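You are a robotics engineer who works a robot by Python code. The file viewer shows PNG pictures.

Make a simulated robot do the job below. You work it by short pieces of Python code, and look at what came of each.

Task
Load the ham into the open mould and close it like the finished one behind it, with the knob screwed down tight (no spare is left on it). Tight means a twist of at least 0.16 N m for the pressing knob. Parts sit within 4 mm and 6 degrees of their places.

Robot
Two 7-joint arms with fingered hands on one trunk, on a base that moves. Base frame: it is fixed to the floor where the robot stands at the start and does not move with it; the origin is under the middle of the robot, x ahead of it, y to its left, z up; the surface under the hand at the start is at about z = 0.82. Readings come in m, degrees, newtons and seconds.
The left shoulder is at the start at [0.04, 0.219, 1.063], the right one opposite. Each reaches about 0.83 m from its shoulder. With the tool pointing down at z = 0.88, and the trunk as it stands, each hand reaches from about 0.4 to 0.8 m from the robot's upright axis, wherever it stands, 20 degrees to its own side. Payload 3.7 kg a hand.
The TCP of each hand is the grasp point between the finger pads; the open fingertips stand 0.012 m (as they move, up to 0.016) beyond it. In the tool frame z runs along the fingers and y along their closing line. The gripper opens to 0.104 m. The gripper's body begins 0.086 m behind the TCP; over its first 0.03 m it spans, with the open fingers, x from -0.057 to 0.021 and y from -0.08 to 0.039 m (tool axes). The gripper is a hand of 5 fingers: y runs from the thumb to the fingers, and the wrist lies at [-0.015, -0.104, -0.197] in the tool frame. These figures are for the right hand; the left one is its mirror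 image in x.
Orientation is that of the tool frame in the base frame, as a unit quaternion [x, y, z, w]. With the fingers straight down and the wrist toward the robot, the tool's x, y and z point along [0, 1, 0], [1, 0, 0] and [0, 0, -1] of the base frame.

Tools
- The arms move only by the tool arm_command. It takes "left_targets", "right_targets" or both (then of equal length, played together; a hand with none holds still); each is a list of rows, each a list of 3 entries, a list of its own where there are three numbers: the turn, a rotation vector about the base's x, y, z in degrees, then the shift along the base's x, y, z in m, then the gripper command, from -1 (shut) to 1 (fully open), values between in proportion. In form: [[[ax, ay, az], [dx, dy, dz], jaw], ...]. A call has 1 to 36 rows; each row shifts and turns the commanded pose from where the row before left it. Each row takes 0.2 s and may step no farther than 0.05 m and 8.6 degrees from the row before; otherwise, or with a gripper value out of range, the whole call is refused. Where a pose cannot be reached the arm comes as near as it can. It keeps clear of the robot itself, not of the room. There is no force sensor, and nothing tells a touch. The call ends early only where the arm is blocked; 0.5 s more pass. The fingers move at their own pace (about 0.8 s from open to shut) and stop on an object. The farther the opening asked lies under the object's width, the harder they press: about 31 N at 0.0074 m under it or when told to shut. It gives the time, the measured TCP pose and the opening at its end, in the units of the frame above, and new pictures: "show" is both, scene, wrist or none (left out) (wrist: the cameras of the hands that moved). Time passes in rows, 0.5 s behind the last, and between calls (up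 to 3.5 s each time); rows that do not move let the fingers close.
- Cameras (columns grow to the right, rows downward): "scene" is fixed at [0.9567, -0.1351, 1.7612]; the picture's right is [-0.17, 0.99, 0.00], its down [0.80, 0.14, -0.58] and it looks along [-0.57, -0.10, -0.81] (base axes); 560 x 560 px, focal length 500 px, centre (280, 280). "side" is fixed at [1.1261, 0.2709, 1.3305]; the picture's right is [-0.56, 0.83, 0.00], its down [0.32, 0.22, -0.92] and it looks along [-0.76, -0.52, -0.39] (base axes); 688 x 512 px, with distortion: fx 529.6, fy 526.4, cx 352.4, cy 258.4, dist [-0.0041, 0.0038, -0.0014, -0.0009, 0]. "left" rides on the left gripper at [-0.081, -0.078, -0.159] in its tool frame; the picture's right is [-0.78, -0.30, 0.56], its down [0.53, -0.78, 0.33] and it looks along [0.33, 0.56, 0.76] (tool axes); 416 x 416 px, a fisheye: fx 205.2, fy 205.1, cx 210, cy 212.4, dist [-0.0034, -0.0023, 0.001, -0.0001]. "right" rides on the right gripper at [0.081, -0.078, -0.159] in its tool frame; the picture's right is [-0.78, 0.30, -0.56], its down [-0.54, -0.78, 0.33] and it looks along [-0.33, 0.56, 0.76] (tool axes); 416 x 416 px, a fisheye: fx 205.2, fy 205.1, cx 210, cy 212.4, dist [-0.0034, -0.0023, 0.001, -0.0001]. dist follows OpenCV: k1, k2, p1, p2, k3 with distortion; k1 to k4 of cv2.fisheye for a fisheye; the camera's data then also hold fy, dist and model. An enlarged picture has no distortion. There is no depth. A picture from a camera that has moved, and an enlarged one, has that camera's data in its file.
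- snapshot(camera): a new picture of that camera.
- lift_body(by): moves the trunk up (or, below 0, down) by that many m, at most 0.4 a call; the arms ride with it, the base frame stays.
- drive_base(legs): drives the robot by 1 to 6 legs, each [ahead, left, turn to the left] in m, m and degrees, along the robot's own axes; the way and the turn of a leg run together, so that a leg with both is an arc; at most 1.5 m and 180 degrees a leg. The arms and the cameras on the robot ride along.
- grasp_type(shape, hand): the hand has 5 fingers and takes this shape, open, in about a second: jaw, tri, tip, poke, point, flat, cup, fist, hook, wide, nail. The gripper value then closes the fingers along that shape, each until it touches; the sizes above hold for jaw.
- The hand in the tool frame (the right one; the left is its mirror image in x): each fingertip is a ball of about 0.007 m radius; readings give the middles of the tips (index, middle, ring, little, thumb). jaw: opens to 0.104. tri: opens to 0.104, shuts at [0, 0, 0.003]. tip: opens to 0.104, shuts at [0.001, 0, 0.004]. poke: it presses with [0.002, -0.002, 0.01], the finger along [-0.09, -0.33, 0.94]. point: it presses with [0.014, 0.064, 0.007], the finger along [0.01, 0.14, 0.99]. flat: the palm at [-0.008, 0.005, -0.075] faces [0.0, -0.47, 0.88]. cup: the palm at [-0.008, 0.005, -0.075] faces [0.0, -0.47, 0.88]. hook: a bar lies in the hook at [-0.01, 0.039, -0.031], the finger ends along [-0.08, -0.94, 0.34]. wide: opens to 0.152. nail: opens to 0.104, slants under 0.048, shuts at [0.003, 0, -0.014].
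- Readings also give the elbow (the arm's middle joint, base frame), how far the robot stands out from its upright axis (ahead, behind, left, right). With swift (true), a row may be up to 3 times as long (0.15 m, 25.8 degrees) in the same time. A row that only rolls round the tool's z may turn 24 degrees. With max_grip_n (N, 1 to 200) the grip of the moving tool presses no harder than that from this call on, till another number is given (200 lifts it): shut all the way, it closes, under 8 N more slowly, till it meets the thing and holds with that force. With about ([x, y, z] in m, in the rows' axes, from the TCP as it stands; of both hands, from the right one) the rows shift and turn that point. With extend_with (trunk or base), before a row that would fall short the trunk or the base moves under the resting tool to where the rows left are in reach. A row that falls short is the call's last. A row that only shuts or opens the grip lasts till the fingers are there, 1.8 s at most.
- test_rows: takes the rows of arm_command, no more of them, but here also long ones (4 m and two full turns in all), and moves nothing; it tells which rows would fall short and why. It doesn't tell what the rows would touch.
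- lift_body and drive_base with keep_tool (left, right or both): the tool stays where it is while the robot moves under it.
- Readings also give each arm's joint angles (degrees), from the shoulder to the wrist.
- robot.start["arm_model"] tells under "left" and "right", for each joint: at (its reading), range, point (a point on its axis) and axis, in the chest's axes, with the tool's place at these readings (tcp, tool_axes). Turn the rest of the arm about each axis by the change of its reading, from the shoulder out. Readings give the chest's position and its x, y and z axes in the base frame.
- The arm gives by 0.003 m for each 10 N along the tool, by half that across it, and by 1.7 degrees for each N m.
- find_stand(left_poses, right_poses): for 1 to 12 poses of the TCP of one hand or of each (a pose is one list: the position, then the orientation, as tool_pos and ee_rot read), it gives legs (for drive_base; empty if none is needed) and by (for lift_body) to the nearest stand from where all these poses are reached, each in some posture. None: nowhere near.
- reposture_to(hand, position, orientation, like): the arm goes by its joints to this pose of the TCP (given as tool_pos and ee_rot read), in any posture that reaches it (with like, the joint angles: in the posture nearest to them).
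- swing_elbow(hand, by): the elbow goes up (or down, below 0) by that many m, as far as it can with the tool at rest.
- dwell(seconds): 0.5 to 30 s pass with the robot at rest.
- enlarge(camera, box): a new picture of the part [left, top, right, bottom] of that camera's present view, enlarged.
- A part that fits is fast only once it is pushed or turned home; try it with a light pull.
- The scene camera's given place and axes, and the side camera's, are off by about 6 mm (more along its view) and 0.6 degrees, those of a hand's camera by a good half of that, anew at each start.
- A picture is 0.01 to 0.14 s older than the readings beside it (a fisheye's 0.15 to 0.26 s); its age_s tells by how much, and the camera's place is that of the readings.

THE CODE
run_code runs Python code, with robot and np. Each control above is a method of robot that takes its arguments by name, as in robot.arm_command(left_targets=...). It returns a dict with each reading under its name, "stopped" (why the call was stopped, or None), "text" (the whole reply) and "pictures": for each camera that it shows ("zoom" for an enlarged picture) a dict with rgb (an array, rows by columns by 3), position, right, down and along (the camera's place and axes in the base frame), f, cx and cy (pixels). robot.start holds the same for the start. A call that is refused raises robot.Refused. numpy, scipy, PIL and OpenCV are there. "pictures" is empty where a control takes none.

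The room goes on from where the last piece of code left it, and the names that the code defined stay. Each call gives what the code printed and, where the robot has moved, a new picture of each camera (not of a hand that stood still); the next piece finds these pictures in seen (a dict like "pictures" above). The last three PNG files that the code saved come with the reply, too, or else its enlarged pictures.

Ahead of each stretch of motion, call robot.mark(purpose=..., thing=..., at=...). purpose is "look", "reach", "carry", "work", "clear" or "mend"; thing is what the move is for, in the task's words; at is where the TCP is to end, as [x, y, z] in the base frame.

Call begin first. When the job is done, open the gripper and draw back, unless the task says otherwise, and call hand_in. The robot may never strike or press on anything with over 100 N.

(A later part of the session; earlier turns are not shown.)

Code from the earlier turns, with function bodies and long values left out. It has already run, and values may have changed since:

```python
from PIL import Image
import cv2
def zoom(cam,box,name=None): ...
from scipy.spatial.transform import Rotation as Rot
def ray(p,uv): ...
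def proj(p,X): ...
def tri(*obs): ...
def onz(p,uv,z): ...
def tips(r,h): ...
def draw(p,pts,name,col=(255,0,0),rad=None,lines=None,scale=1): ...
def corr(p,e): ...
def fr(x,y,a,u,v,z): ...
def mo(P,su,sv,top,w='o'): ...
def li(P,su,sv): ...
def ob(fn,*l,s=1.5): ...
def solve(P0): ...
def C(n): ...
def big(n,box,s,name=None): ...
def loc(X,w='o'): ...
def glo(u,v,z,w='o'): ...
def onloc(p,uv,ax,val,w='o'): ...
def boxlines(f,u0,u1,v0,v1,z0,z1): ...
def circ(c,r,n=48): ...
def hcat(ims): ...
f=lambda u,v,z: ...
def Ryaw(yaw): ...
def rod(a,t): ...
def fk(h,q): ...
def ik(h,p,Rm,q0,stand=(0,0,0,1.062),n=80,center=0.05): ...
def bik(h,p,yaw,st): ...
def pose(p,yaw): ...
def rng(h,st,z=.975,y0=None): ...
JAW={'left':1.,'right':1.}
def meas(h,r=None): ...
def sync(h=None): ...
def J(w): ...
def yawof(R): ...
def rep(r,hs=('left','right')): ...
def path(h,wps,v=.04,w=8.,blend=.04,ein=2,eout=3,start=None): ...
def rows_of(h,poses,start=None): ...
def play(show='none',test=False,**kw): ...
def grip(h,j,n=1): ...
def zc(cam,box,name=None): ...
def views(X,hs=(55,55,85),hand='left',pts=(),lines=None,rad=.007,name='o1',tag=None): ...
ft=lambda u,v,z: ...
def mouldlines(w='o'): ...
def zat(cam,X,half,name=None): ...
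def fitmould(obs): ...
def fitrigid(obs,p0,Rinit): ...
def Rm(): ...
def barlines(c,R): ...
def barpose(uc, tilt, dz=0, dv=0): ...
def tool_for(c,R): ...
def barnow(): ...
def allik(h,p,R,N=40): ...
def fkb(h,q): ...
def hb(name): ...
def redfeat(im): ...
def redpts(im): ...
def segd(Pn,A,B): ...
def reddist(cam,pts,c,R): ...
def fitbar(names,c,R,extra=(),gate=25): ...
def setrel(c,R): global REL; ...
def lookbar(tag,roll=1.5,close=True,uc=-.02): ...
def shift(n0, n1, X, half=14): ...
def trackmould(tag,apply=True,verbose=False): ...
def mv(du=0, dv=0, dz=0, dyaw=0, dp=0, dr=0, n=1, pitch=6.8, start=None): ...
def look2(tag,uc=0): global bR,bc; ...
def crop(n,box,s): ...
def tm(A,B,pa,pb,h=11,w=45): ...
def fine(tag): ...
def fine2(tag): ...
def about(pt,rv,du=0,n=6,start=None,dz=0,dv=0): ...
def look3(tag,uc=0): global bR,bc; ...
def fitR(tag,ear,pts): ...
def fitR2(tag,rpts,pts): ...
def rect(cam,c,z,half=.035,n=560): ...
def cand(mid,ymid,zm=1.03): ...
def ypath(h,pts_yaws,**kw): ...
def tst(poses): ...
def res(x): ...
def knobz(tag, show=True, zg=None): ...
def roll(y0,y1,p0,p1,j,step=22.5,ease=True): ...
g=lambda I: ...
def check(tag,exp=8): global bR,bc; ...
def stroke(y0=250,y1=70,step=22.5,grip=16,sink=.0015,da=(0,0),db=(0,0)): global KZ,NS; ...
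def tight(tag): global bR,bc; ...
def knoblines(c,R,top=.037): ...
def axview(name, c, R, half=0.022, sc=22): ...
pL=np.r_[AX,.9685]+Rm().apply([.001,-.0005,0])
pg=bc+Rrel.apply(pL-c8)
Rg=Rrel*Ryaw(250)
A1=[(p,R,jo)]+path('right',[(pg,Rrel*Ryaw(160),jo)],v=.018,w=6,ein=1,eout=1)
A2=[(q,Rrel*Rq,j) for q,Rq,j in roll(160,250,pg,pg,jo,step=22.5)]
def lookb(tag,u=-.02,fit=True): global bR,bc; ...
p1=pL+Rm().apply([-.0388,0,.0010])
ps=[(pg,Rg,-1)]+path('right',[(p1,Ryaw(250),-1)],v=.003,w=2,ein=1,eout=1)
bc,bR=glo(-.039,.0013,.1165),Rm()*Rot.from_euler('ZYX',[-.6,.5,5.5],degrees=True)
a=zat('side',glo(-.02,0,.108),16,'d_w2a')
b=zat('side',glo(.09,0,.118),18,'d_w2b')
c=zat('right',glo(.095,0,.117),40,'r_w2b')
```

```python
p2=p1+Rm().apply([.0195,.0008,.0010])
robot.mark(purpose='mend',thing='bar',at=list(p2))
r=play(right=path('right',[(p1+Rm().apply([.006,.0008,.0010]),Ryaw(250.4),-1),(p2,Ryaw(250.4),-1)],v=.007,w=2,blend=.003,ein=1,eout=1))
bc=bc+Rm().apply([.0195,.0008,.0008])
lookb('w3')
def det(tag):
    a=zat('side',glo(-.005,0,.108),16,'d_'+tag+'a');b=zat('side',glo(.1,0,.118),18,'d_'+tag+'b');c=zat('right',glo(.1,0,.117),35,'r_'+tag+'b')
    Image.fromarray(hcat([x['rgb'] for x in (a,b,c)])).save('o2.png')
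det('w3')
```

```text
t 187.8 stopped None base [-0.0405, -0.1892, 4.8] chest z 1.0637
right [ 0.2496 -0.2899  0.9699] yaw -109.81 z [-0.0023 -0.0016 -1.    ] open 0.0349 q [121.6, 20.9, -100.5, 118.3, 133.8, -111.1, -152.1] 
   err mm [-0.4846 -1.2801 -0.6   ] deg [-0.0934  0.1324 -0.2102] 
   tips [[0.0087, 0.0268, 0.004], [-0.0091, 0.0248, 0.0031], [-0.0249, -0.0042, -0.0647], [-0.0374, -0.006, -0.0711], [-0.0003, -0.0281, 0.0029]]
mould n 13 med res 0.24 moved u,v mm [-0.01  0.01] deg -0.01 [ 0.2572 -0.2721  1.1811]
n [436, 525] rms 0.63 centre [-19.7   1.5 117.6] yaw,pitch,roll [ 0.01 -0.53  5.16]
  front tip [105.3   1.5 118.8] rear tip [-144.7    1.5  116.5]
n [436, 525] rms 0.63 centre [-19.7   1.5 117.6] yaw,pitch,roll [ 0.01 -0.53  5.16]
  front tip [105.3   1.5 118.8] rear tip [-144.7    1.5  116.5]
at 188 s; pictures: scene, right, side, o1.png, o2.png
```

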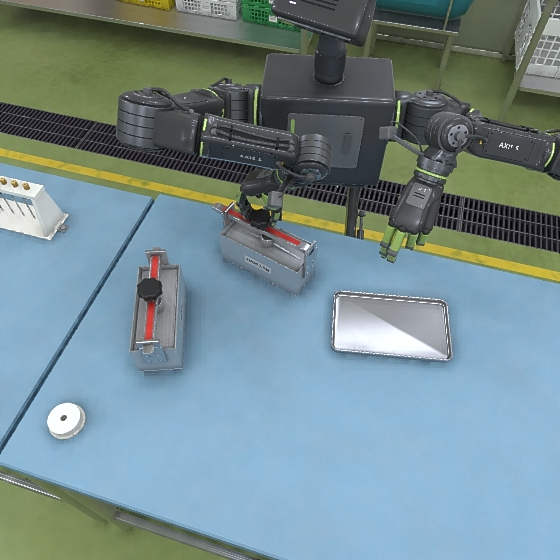

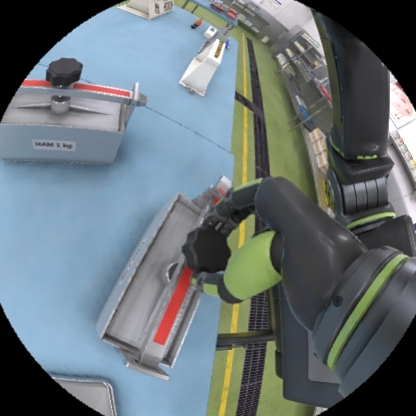

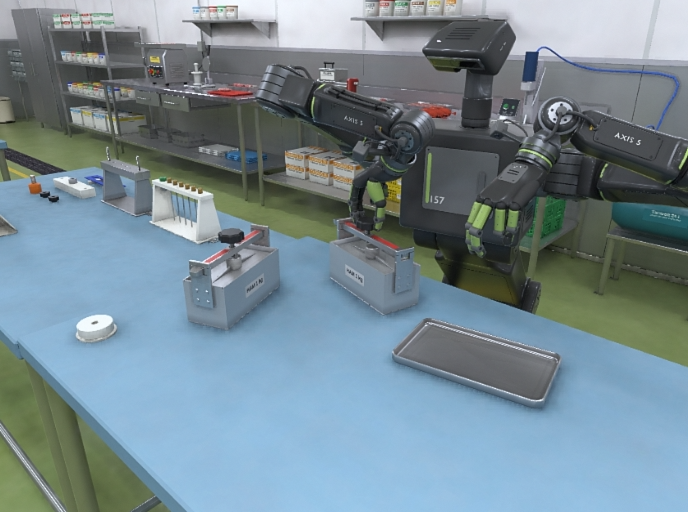

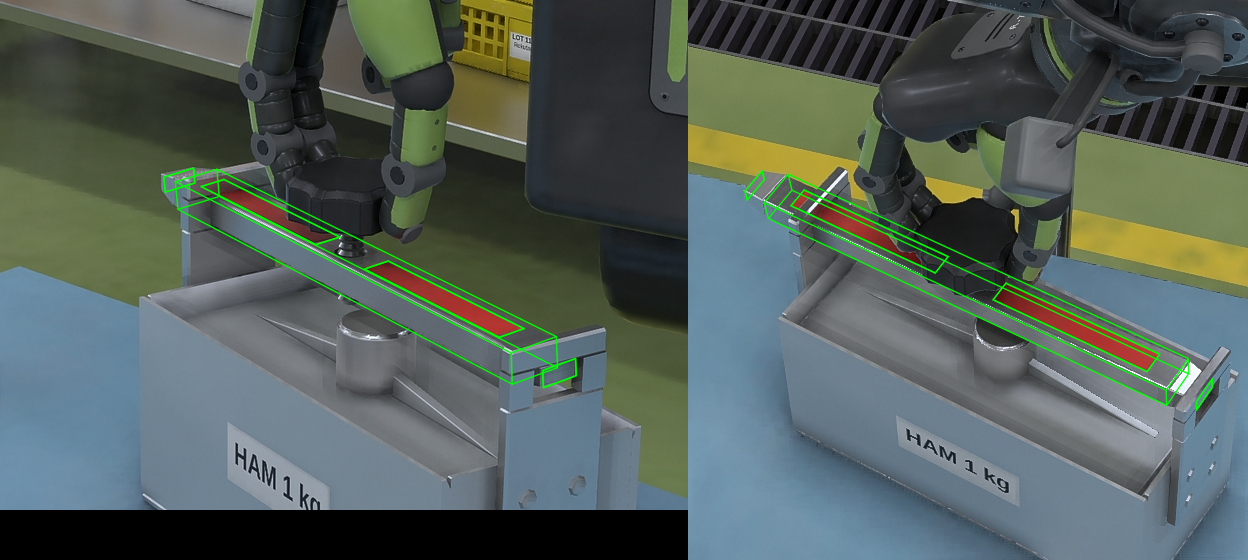

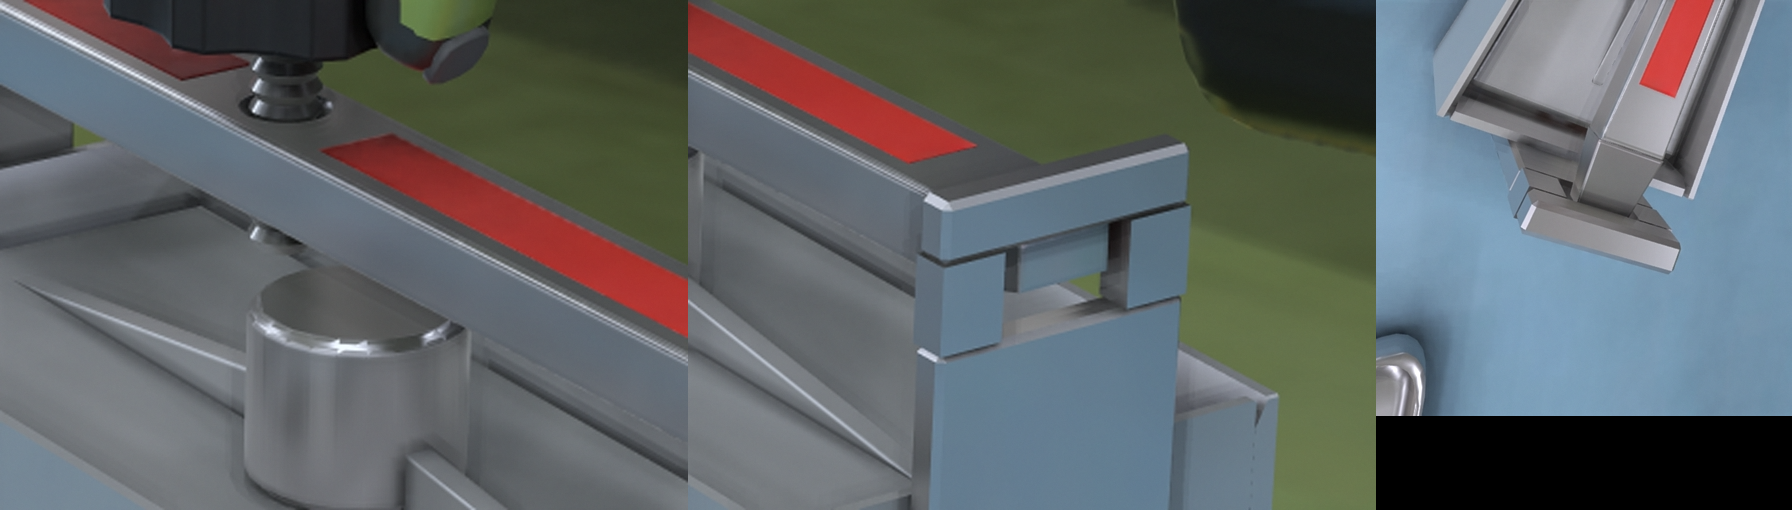

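```python
Rp=lambda a:Rm()*Rot.from_euler('y',a,degrees=True)*Rm().inv()
p3=p2+Rm().apply([.0085,-.0003,-.0007]);R3=Rp(.45)*Ryaw(250.2)
robot.mark(purpose='mend',thing='bar',at=list(p3))
r=play(right=path('right',[(p3,R3,-1)],v=.004,w=2,ein=1,eout=1))
bc=bc+Rm().apply([.0085,-.0003,-.0007])
lookb('w4');det('w4')
```

```text
t 189.0 stopped None base [-0.0405, -0.1892, 4.8] chest z 1.0638
right [ 0.2552 -0.281   0.9692] yaw -109.92 z [-0.0034 -0.0075 -1.    ] open 0.0349 q [121.0, 19.3, -100.6, 116.3, 133.5, -111.6, -152.2] 
   err mm [ 1.6084 -0.1287 -0.6   ] deg [-0.0157  0.0203 -0.1231] 
   tips [[0.0087, 0.0268, 0.004], [-0.0091, 0.0248, 0.0031], [-0.0249, -0.0042, -0.0647], [-0.0374, -0.006, -0.0711], [-0.0003, -0.0281, 0.0029]]
mould n 13 med res 0.16 moved u,v mm [0.01 0.  ] deg 0.02 [ 0.2572 -0.2721  1.1813]
n [446, 517] rms 0.70 centre [-10.3   0.6 116.7] yaw,pitch,roll [-0.58 -0.07  5.61]
  front tip [114.7  -0.6 116.9] rear tip [-135.3    1.9  116.6]
n [446, 517] rms 0.70 centre [-10.3   0.6 116.7] yaw,pitch,roll [-0.58 -0.07  5.61]
  front tip [114.7  -0.6 116.9] rear tip [-135.3    1.9  116.6]
at 189 s; pictures: scene, right, side, o1.png, o2.png
```

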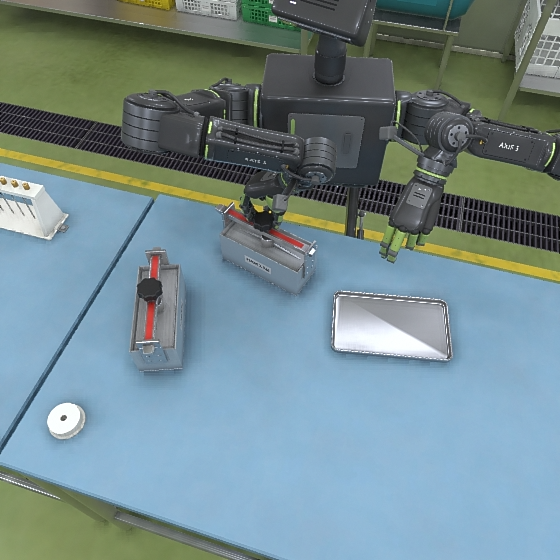

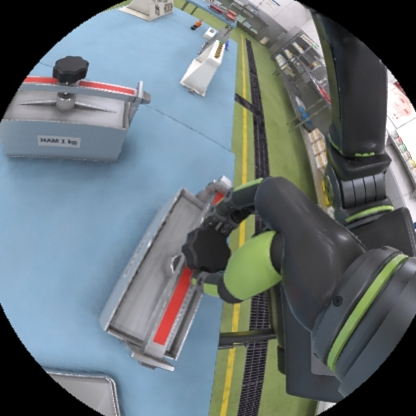

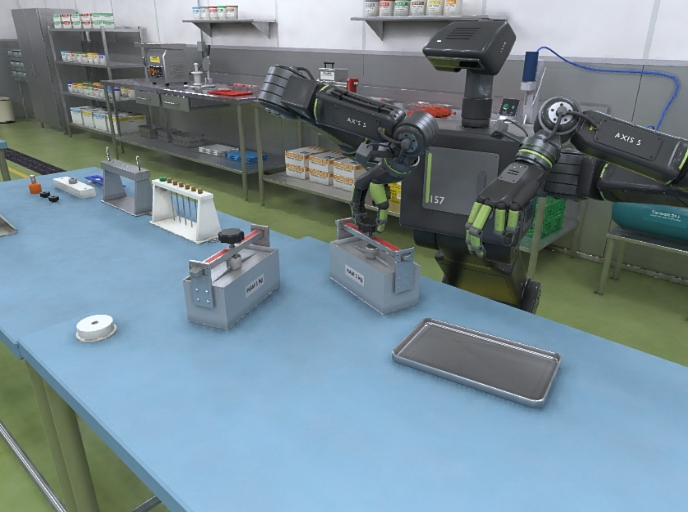

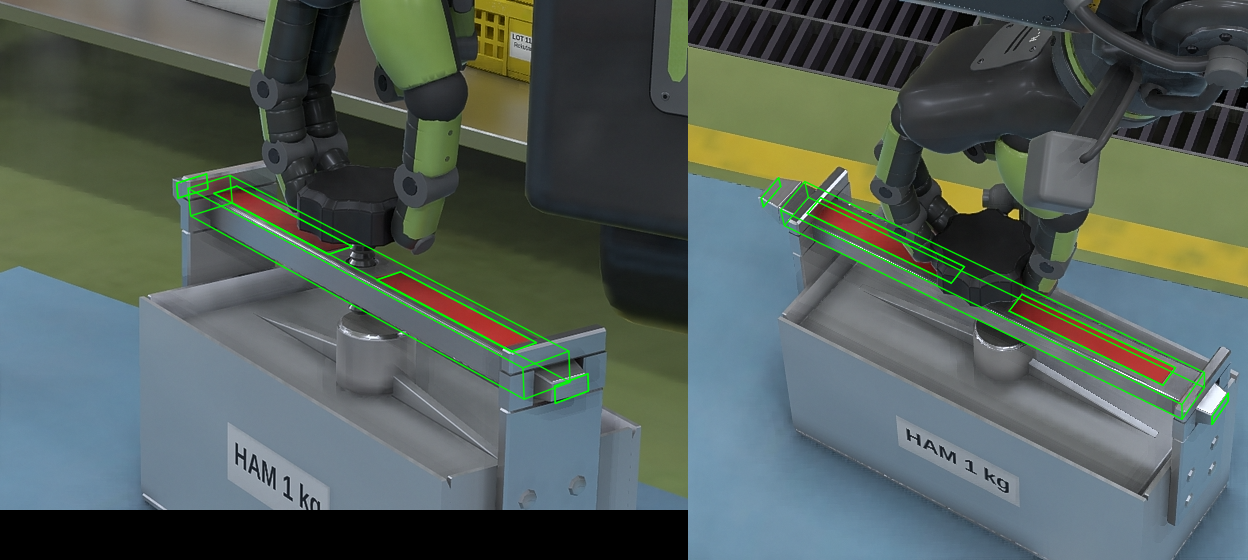

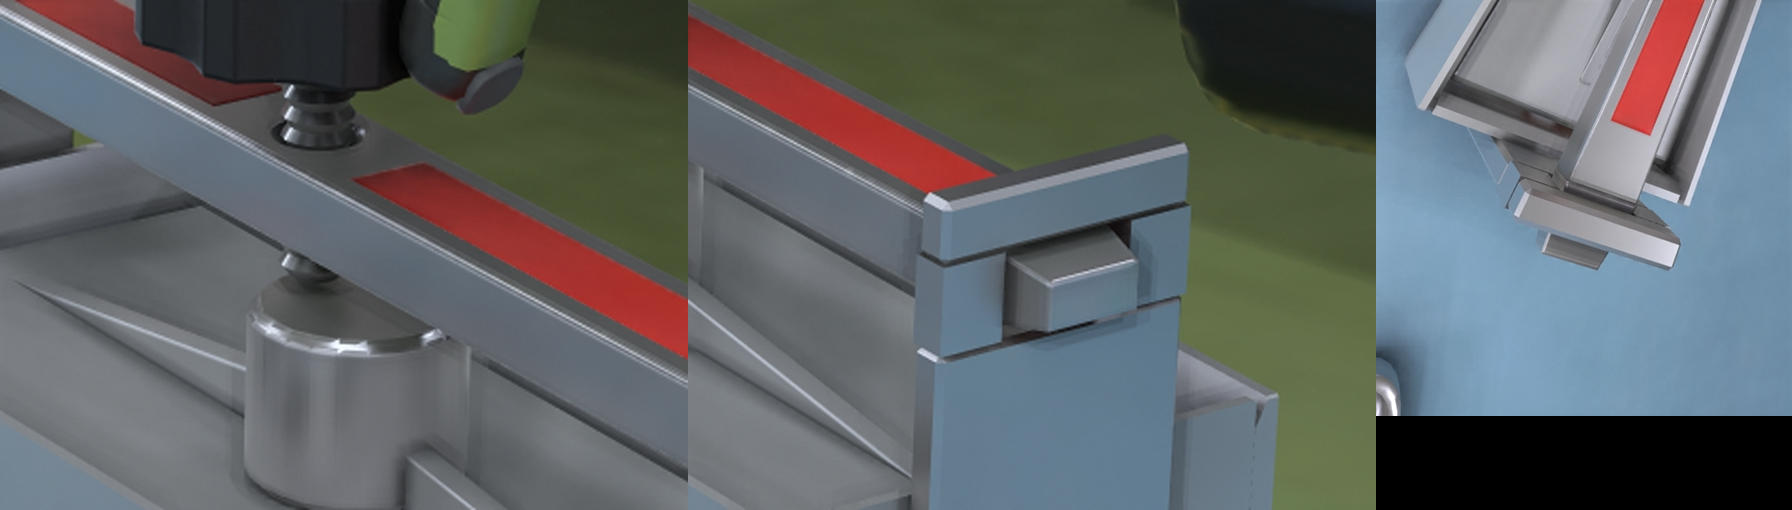

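```python
p4=p3+Rm().apply([.0098,.0005,-.0002]);R4=Rp(.4)*Ryaw(250.4)
robot.mark(purpose='mend',thing='bar',at=list(p4))
r=play(right=path('right',[(p3+Rm().apply([.002,.0005,0]),R4,-1),(p4,R4,-1)],v=.0035,w=2,blend=.001,ein=1,eout=1))
bc=bc+Rm().apply([.0098,.0005,-.0002])
lookb('w5');det('w5')
```

```text
t 190.2 stopped None base [-0.0406, -0.1893, 4.8] chest z 1.0644
right [ 0.2568 -0.2756  0.9699] yaw -109.81 z [-0.006  -0.0111 -0.9999] open 0.0348 q [120.5, 17.8, -100.4, 114.7, 133.5, -112.0, -152.2] 
   err mm [-0.0499 -3.9847  0.3   ] deg [-0.2688  0.1903 -0.2104] 
   tips [[0.0093, 0.0266, 0.004], [-0.0078, 0.0261, 0.004], [-0.0244, -0.0036, -0.0649], [-0.0374, -0.006, -0.0711], [-0.0006, -0.0272, 0.0032]]
mould n 15 med res 0.18 moved u,v mm [ 4.32 -0.17] deg 0.03 [ 0.259  -0.2682  1.182 ]
n [442, 523] rms 0.72 centre [ -9.6   0.6 116.8] yaw,pitch,roll [-0.44 -0.08  5.39]
  front tip [115.4  -0.3 117. ] rear tip [-134.6    1.6  116.6]
n [442, 523] rms 0.72 centre [ -9.6   0.6 116.8] yaw,pitch,roll [-0.44 -0.08  5.39]
  front tip [115.4  -0.3 117. ] rear tip [-134.6    1.6  116.6]
at 190 s; pictures: scene, right, side, o1.png, o2.png
```

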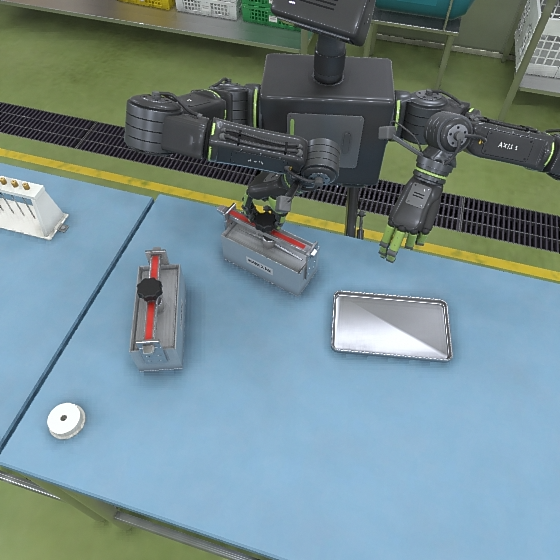

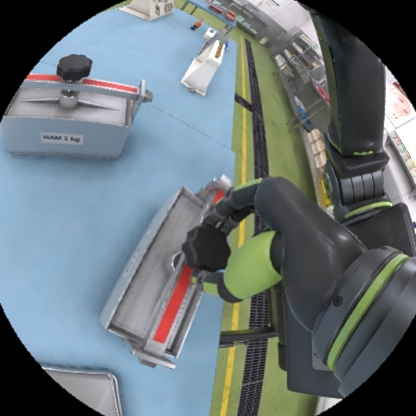

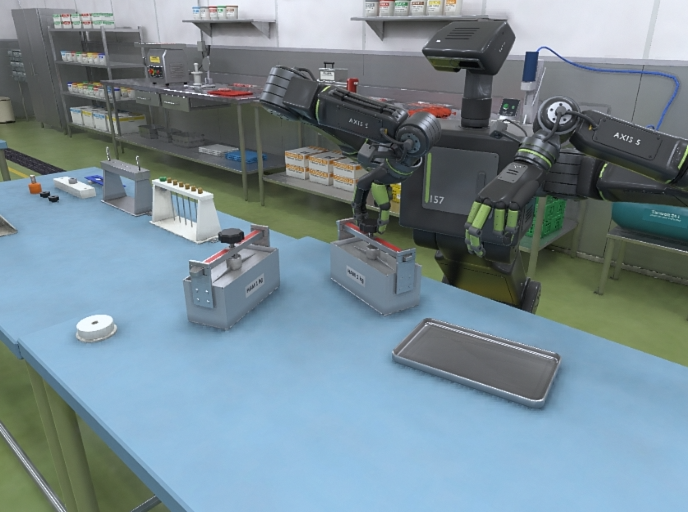

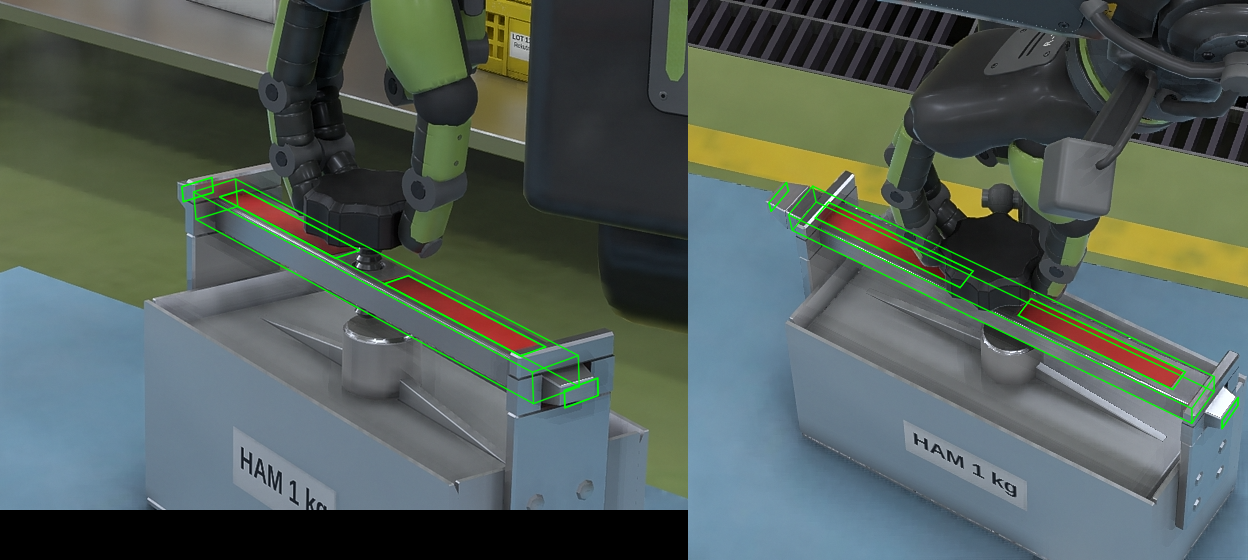

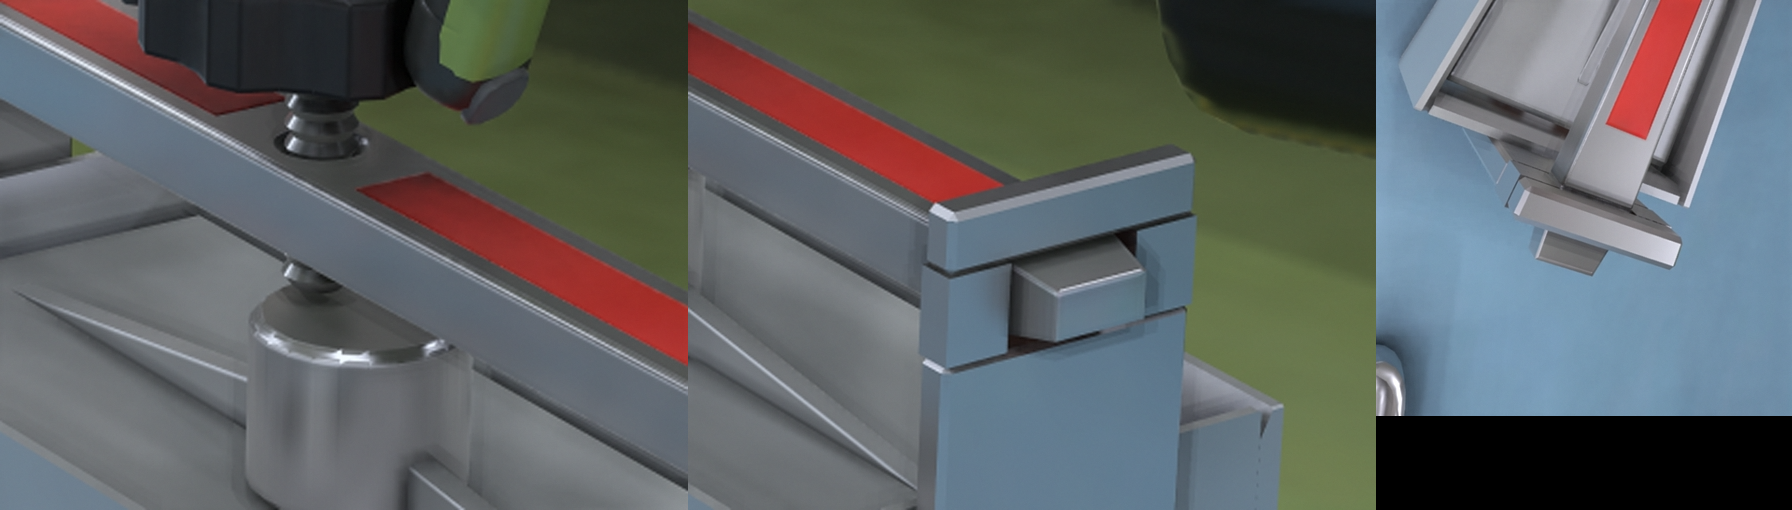

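```python
p5=p4+Rm().apply([-.0052,.0005,-.0004]);R5=Rp(.5)*Ryaw(250.55)
robot.mark(purpose='mend',thing='bar',at=list(p5))
r=play(right=[(p4+Rm().apply([-.0035,0,0]),R4,-1),(p5,R5,-1)])
lookb('w6');det('w6')
```

```text
t 191.1 stopped None base [-0.0405, -0.1891, 4.8] chest z 1.064
right [ 0.2556 -0.2768  0.9684] yaw -109.56 z [-0.0033 -0.0075 -1.    ] open 0.035 q [121.0, 18.4, -100.8, 115.8, 133.4, -111.3, -152.5] 
   err mm [ 1.1842 -0.5625 -0.8   ] deg [ 0.0303  0.0002 -0.1149] 
   tips [[0.0096, 0.0262, 0.0036], [-0.0085, 0.0245, 0.0038], [-0.0244, -0.0036, -0.0649], [-0.0374, -0.006, -0.0711], [-0.0003, -0.0283, 0.0022]]
mould n 17 med res 0.17 moved u,v mm [ 0.01 -0.04] deg 0.04 [ 0.259  -0.2682  1.1827]
n [437, 522] rms 0.59 centre [-11.    1.3 116.1] yaw,pitch,roll [0.15 0.31 5.72]
  front tip [114.    1.6 115.5] rear tip [-136.     1.   116.8]
n [437, 522] rms 0.59 centre [-11.    1.3 116.1] yaw,pitch,roll [0.15 0.31 5.72]
  front tip [114.    1.6 115.5] rear tip [-136.     1.   116.8]
at 191 s; pictures: scene, side, o1.png, o2.png
```

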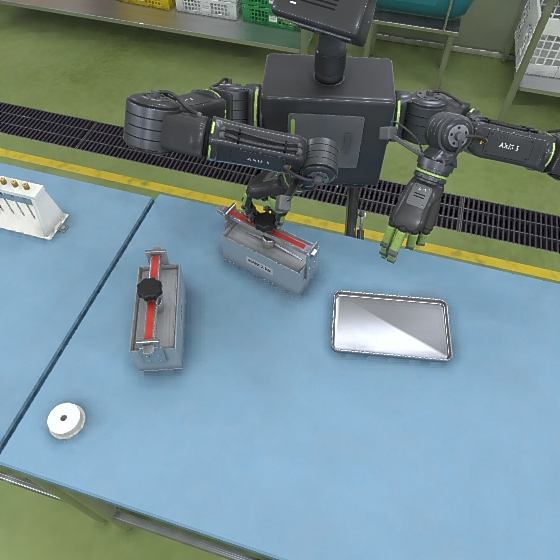

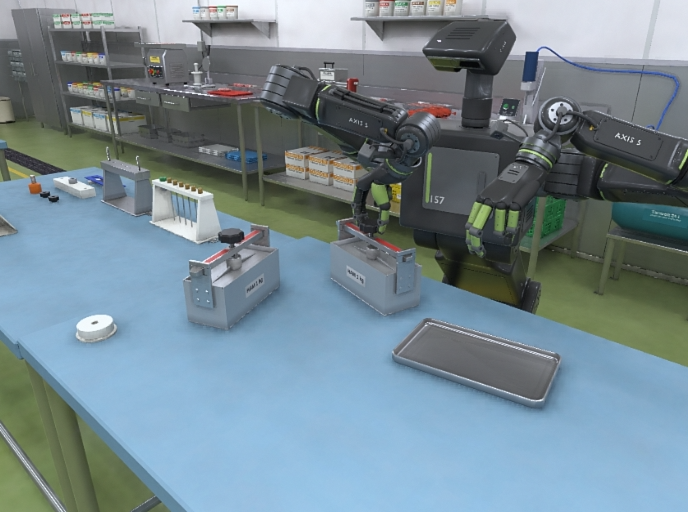

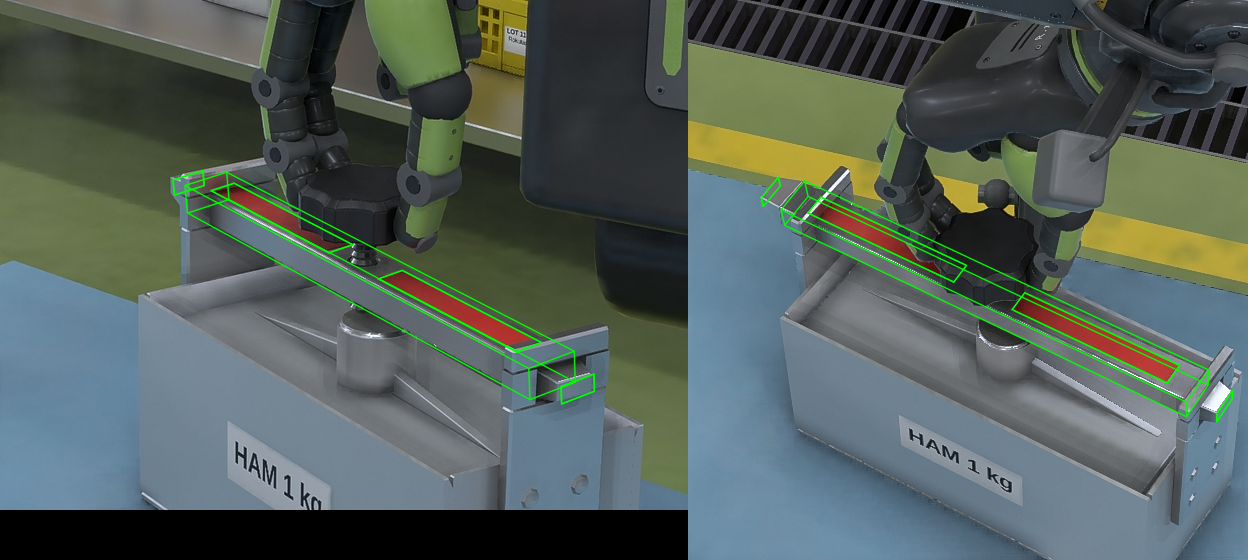

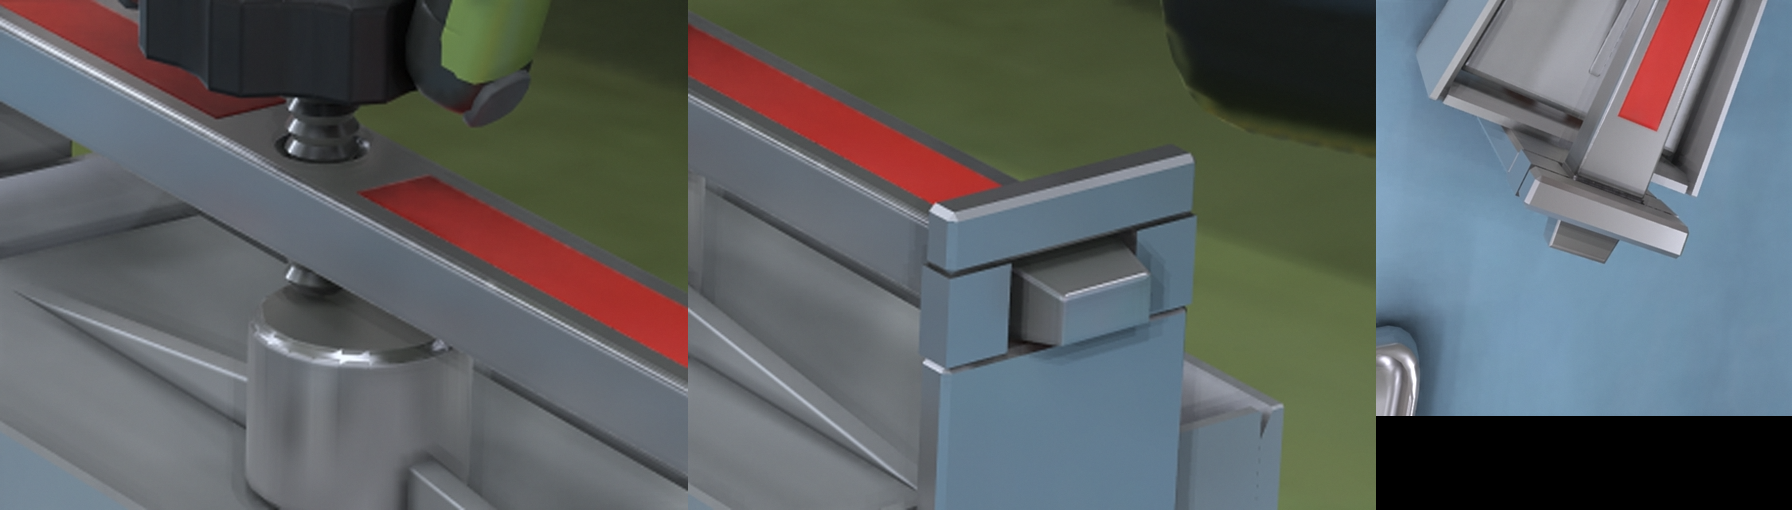

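```python
def shoulder():
    s=loc(bc+bR.apply([.111,0,0]))*1000;print('SHOULDER u %.1f  dv %.2f dz %.2f (from the slot middle)'%(s[0],s[1]-.84,s[2]-116.4))
shoulder()
p6=p5+Rm().apply([.0008,-.0003,.0004]);R6=Rp(.35)*Ryaw(250.42)
robot.mark(purpose='mend',thing='bar',at=list(p6))
r=play(right=[(p6,R6,-1)])
lookb('w7');det('w7');shoulder()
```

```text
SHOULDER u 100.0  dv 0.75 dz -0.86 (from the slot middle)
t 191.5 stopped None base [-0.0405, -0.1892, 4.8] chest z 1.0639
right [ 0.2549 -0.2773  0.9701] yaw -109.56 z [-0.0033 -0.0075 -1.    ] open 0.035 q [121.1, 18.3, -100.7, 115.7, 133.5, -111.4, -152.6] 
   err mm [-0.0962 -1.6894  0.5   ] deg [-0.108   0.0583  0.0151] 
   tips [[0.0096, 0.0262, 0.0036], [-0.0085, 0.0245, 0.0038], [-0.0244, -0.0036, -0.0649], [-0.0374, -0.006, -0.0711], [-0.0003, -0.0283, 0.0022]]
mould n 18 med res 0.17 moved u,v mm [-0.  0.] deg 0.01 [ 0.259  -0.2682  1.1828]
n [444, 523] rms 0.66 centre [-10.7   1.2 116.7] yaw,pitch,roll [0.07 0.21 5.65]
  front tip [114.3   1.4 116.2] rear tip [-135.7    1.1  117.1]
n [444, 523] rms 0.66 centre [-10.7   1.2 116.7] yaw,pitch,roll [0.07 0.21 5.65]
  front tip [114.3   1.4 116.2] rear tip [-135.7    1.1  117.1]
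SHOULDER u 100.3  dv 0.51 dz -0.13 (from the slot middle)
at 192 s; pictures: scene, side, o1.png, o2.png
```

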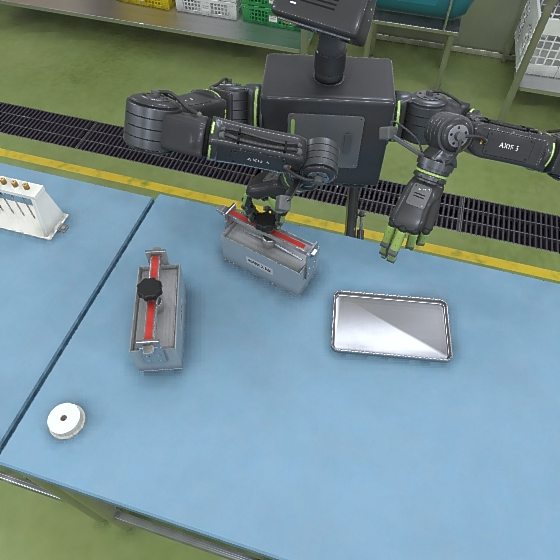

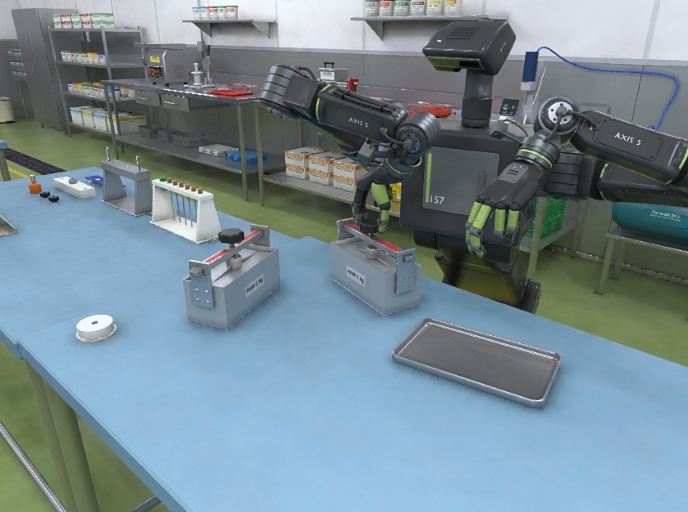

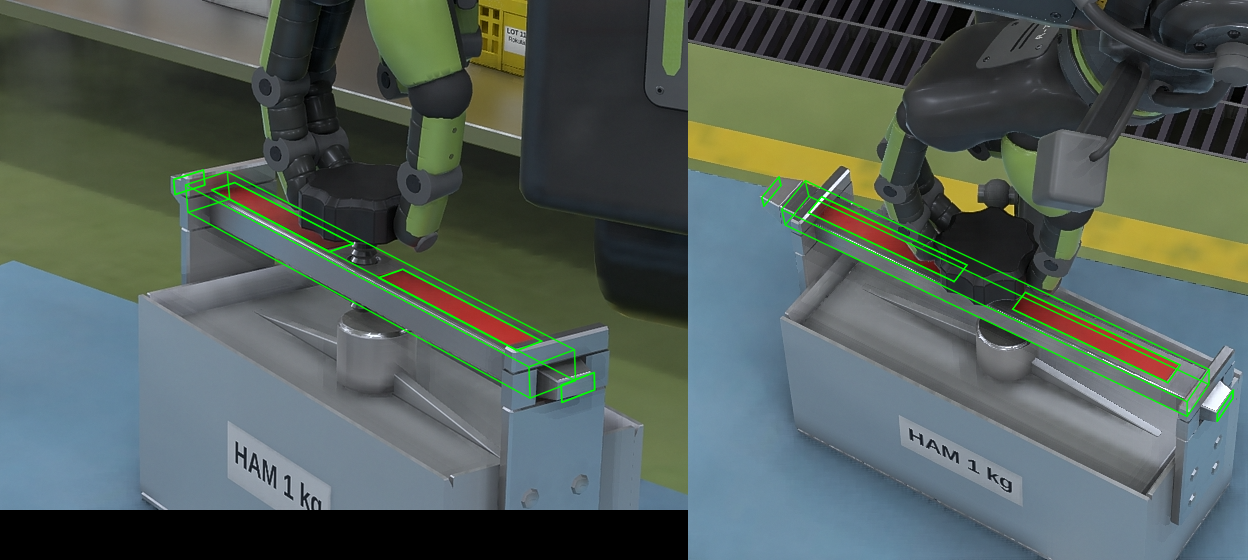

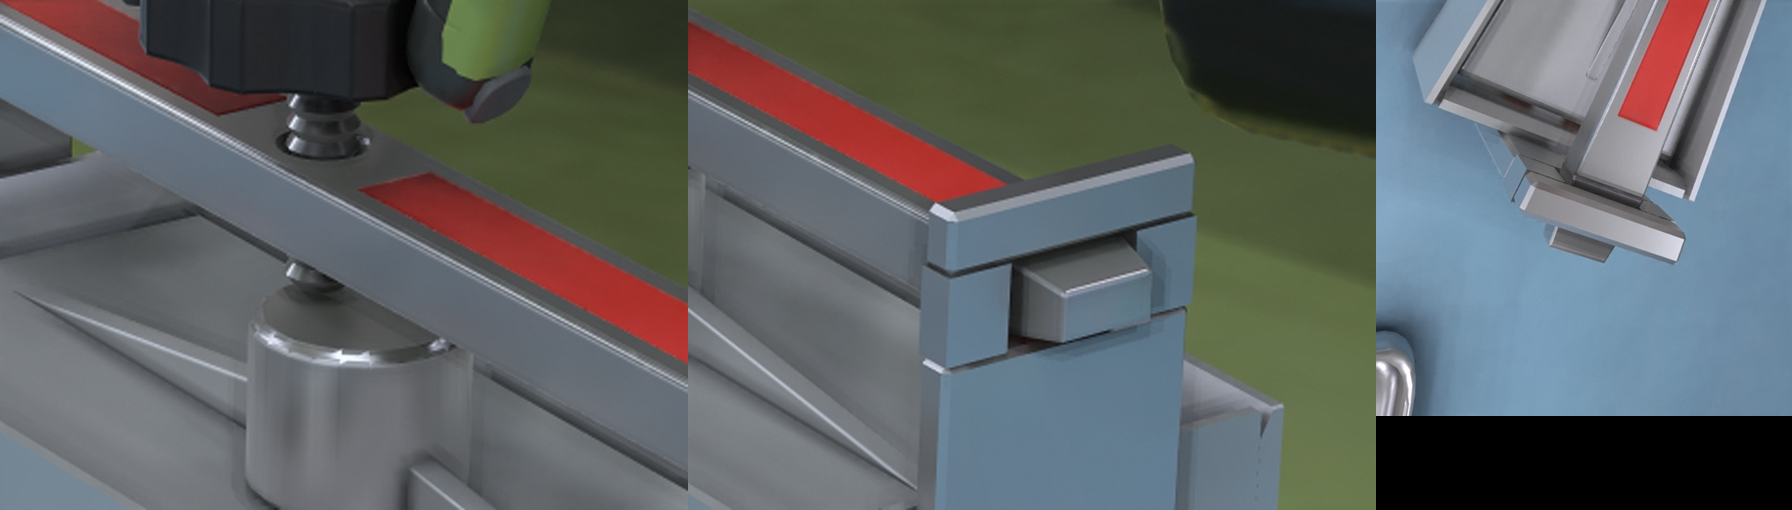

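```python
p7=p6+Rm().apply([.0034,-.0002,0]);R7=Rp(.35)*Ryaw(250.38)
robot.mark(purpose='mend',thing='bar',at=list(p7))
r=play(right=[(p6+Rm().apply([.001,-.0002,0]),R7,-1),(p7,R7,-1)])
bc=bc+Rm().apply([.002,0,0])
lookb('w8');det('w8');shoulder()
```

```text
t 192.2 stopped None base [-0.0406, -0.1894, 4.8] chest z 1.0634
right [ 0.2545 -0.2761  0.9684] yaw -109.58 z [-0.004  -0.0115 -0.9999] open 0.0352 q [120.8, 17.8, -100.7, 115.0, 133.4, -111.7, -152.6] 
   err mm [-1.9676 -3.5611 -1.2   ] deg [-0.3342  0.0979  0.0358] 
   tips [[0.0096, 0.0269, 0.004], [-0.0083, 0.0265, 0.0046], [-0.0244, -0.0036, -0.0649], [-0.0374, -0.006, -0.0711], [0.0006, -0.028, 0.0029]]
mould n 16 med res 0.15 moved u,v mm [0.   0.01] deg -0.00 [ 0.259  -0.2682  1.1828]
n [450, 528] rms 0.69 centre [ -9.8   1.3 116.4] yaw,pitch,roll [-0.05  0.17  6.24]
  front tip [115.2   1.2 116.1] rear tip [-134.8    1.4  116.8]
n [451, 528] rms 0.69 centre [ -9.8   1.3 116.4] yaw,pitch,roll [-0.06  0.16  6.23]
  front tip [115.2   1.1 116.1] rear tip [-134.8    1.4  116.8]
SHOULDER u 101.2  dv 0.32 dz -0.28 (from the slot middle)
at 192 s; pictures: scene, side, o1.png, o2.png
```

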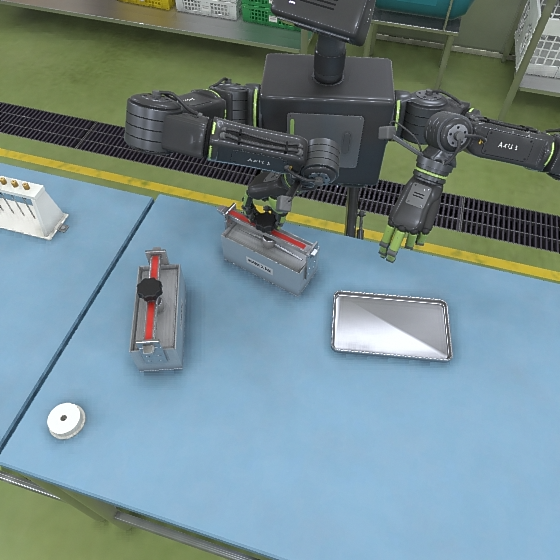

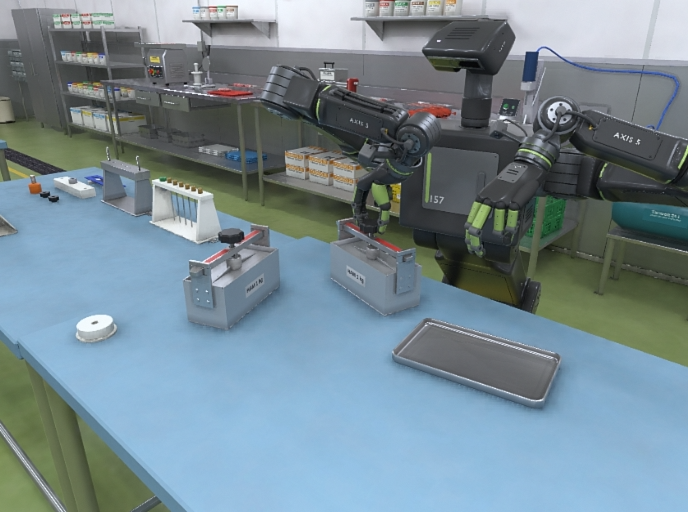

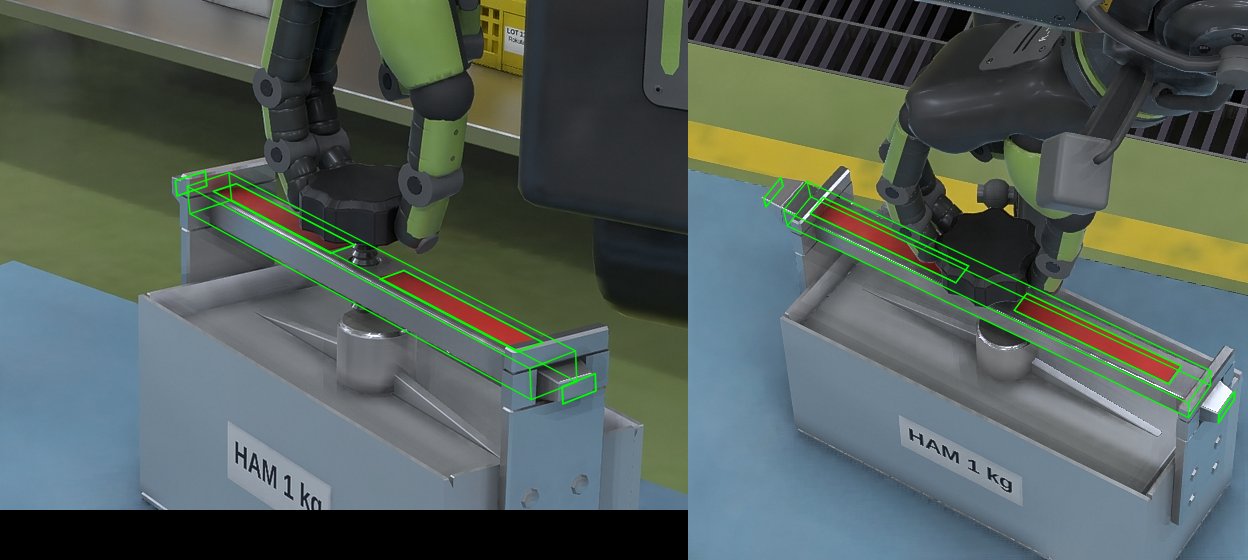

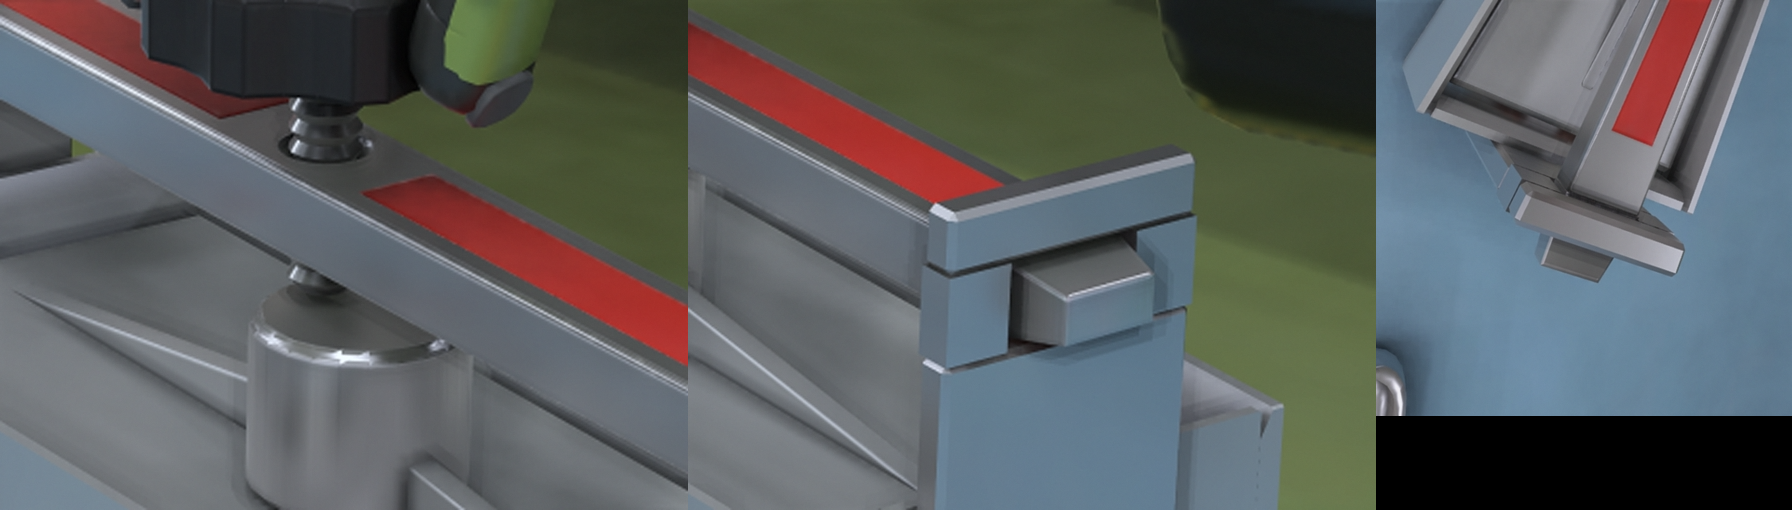

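```python
a=zat('right',glo(.103,0,.119),16,'r_w8c');b=zat('scene',glo(.105,0,.119),16,'s_w8c');c=zat('left',glo(.105,0,.119),22,'l_w8c');d=zat('side',glo(.108,0,.118),11,'d_w8c')
up=lambda x,s:cv2.resize((255*(x['rgb']/255.)**.8).astype(np.uint8),None,fx=s,fy=s,interpolation=cv2.INTER_CUBIC)
Image.fromarray(hcat([up(a,2),up(c,2)])).save('o1.png');Image.fromarray(hcat([up(b,1.4),up(d,1.5)])).save('o2.png')
print(loc(a['position'])*1000,loc(c['position'])*1000)
```

```text
[ 80.1224 -81.0835 309.1838] [171.6584 138.0061 344.1251]
at 192 s; pictures: o1.png, o2.png
```

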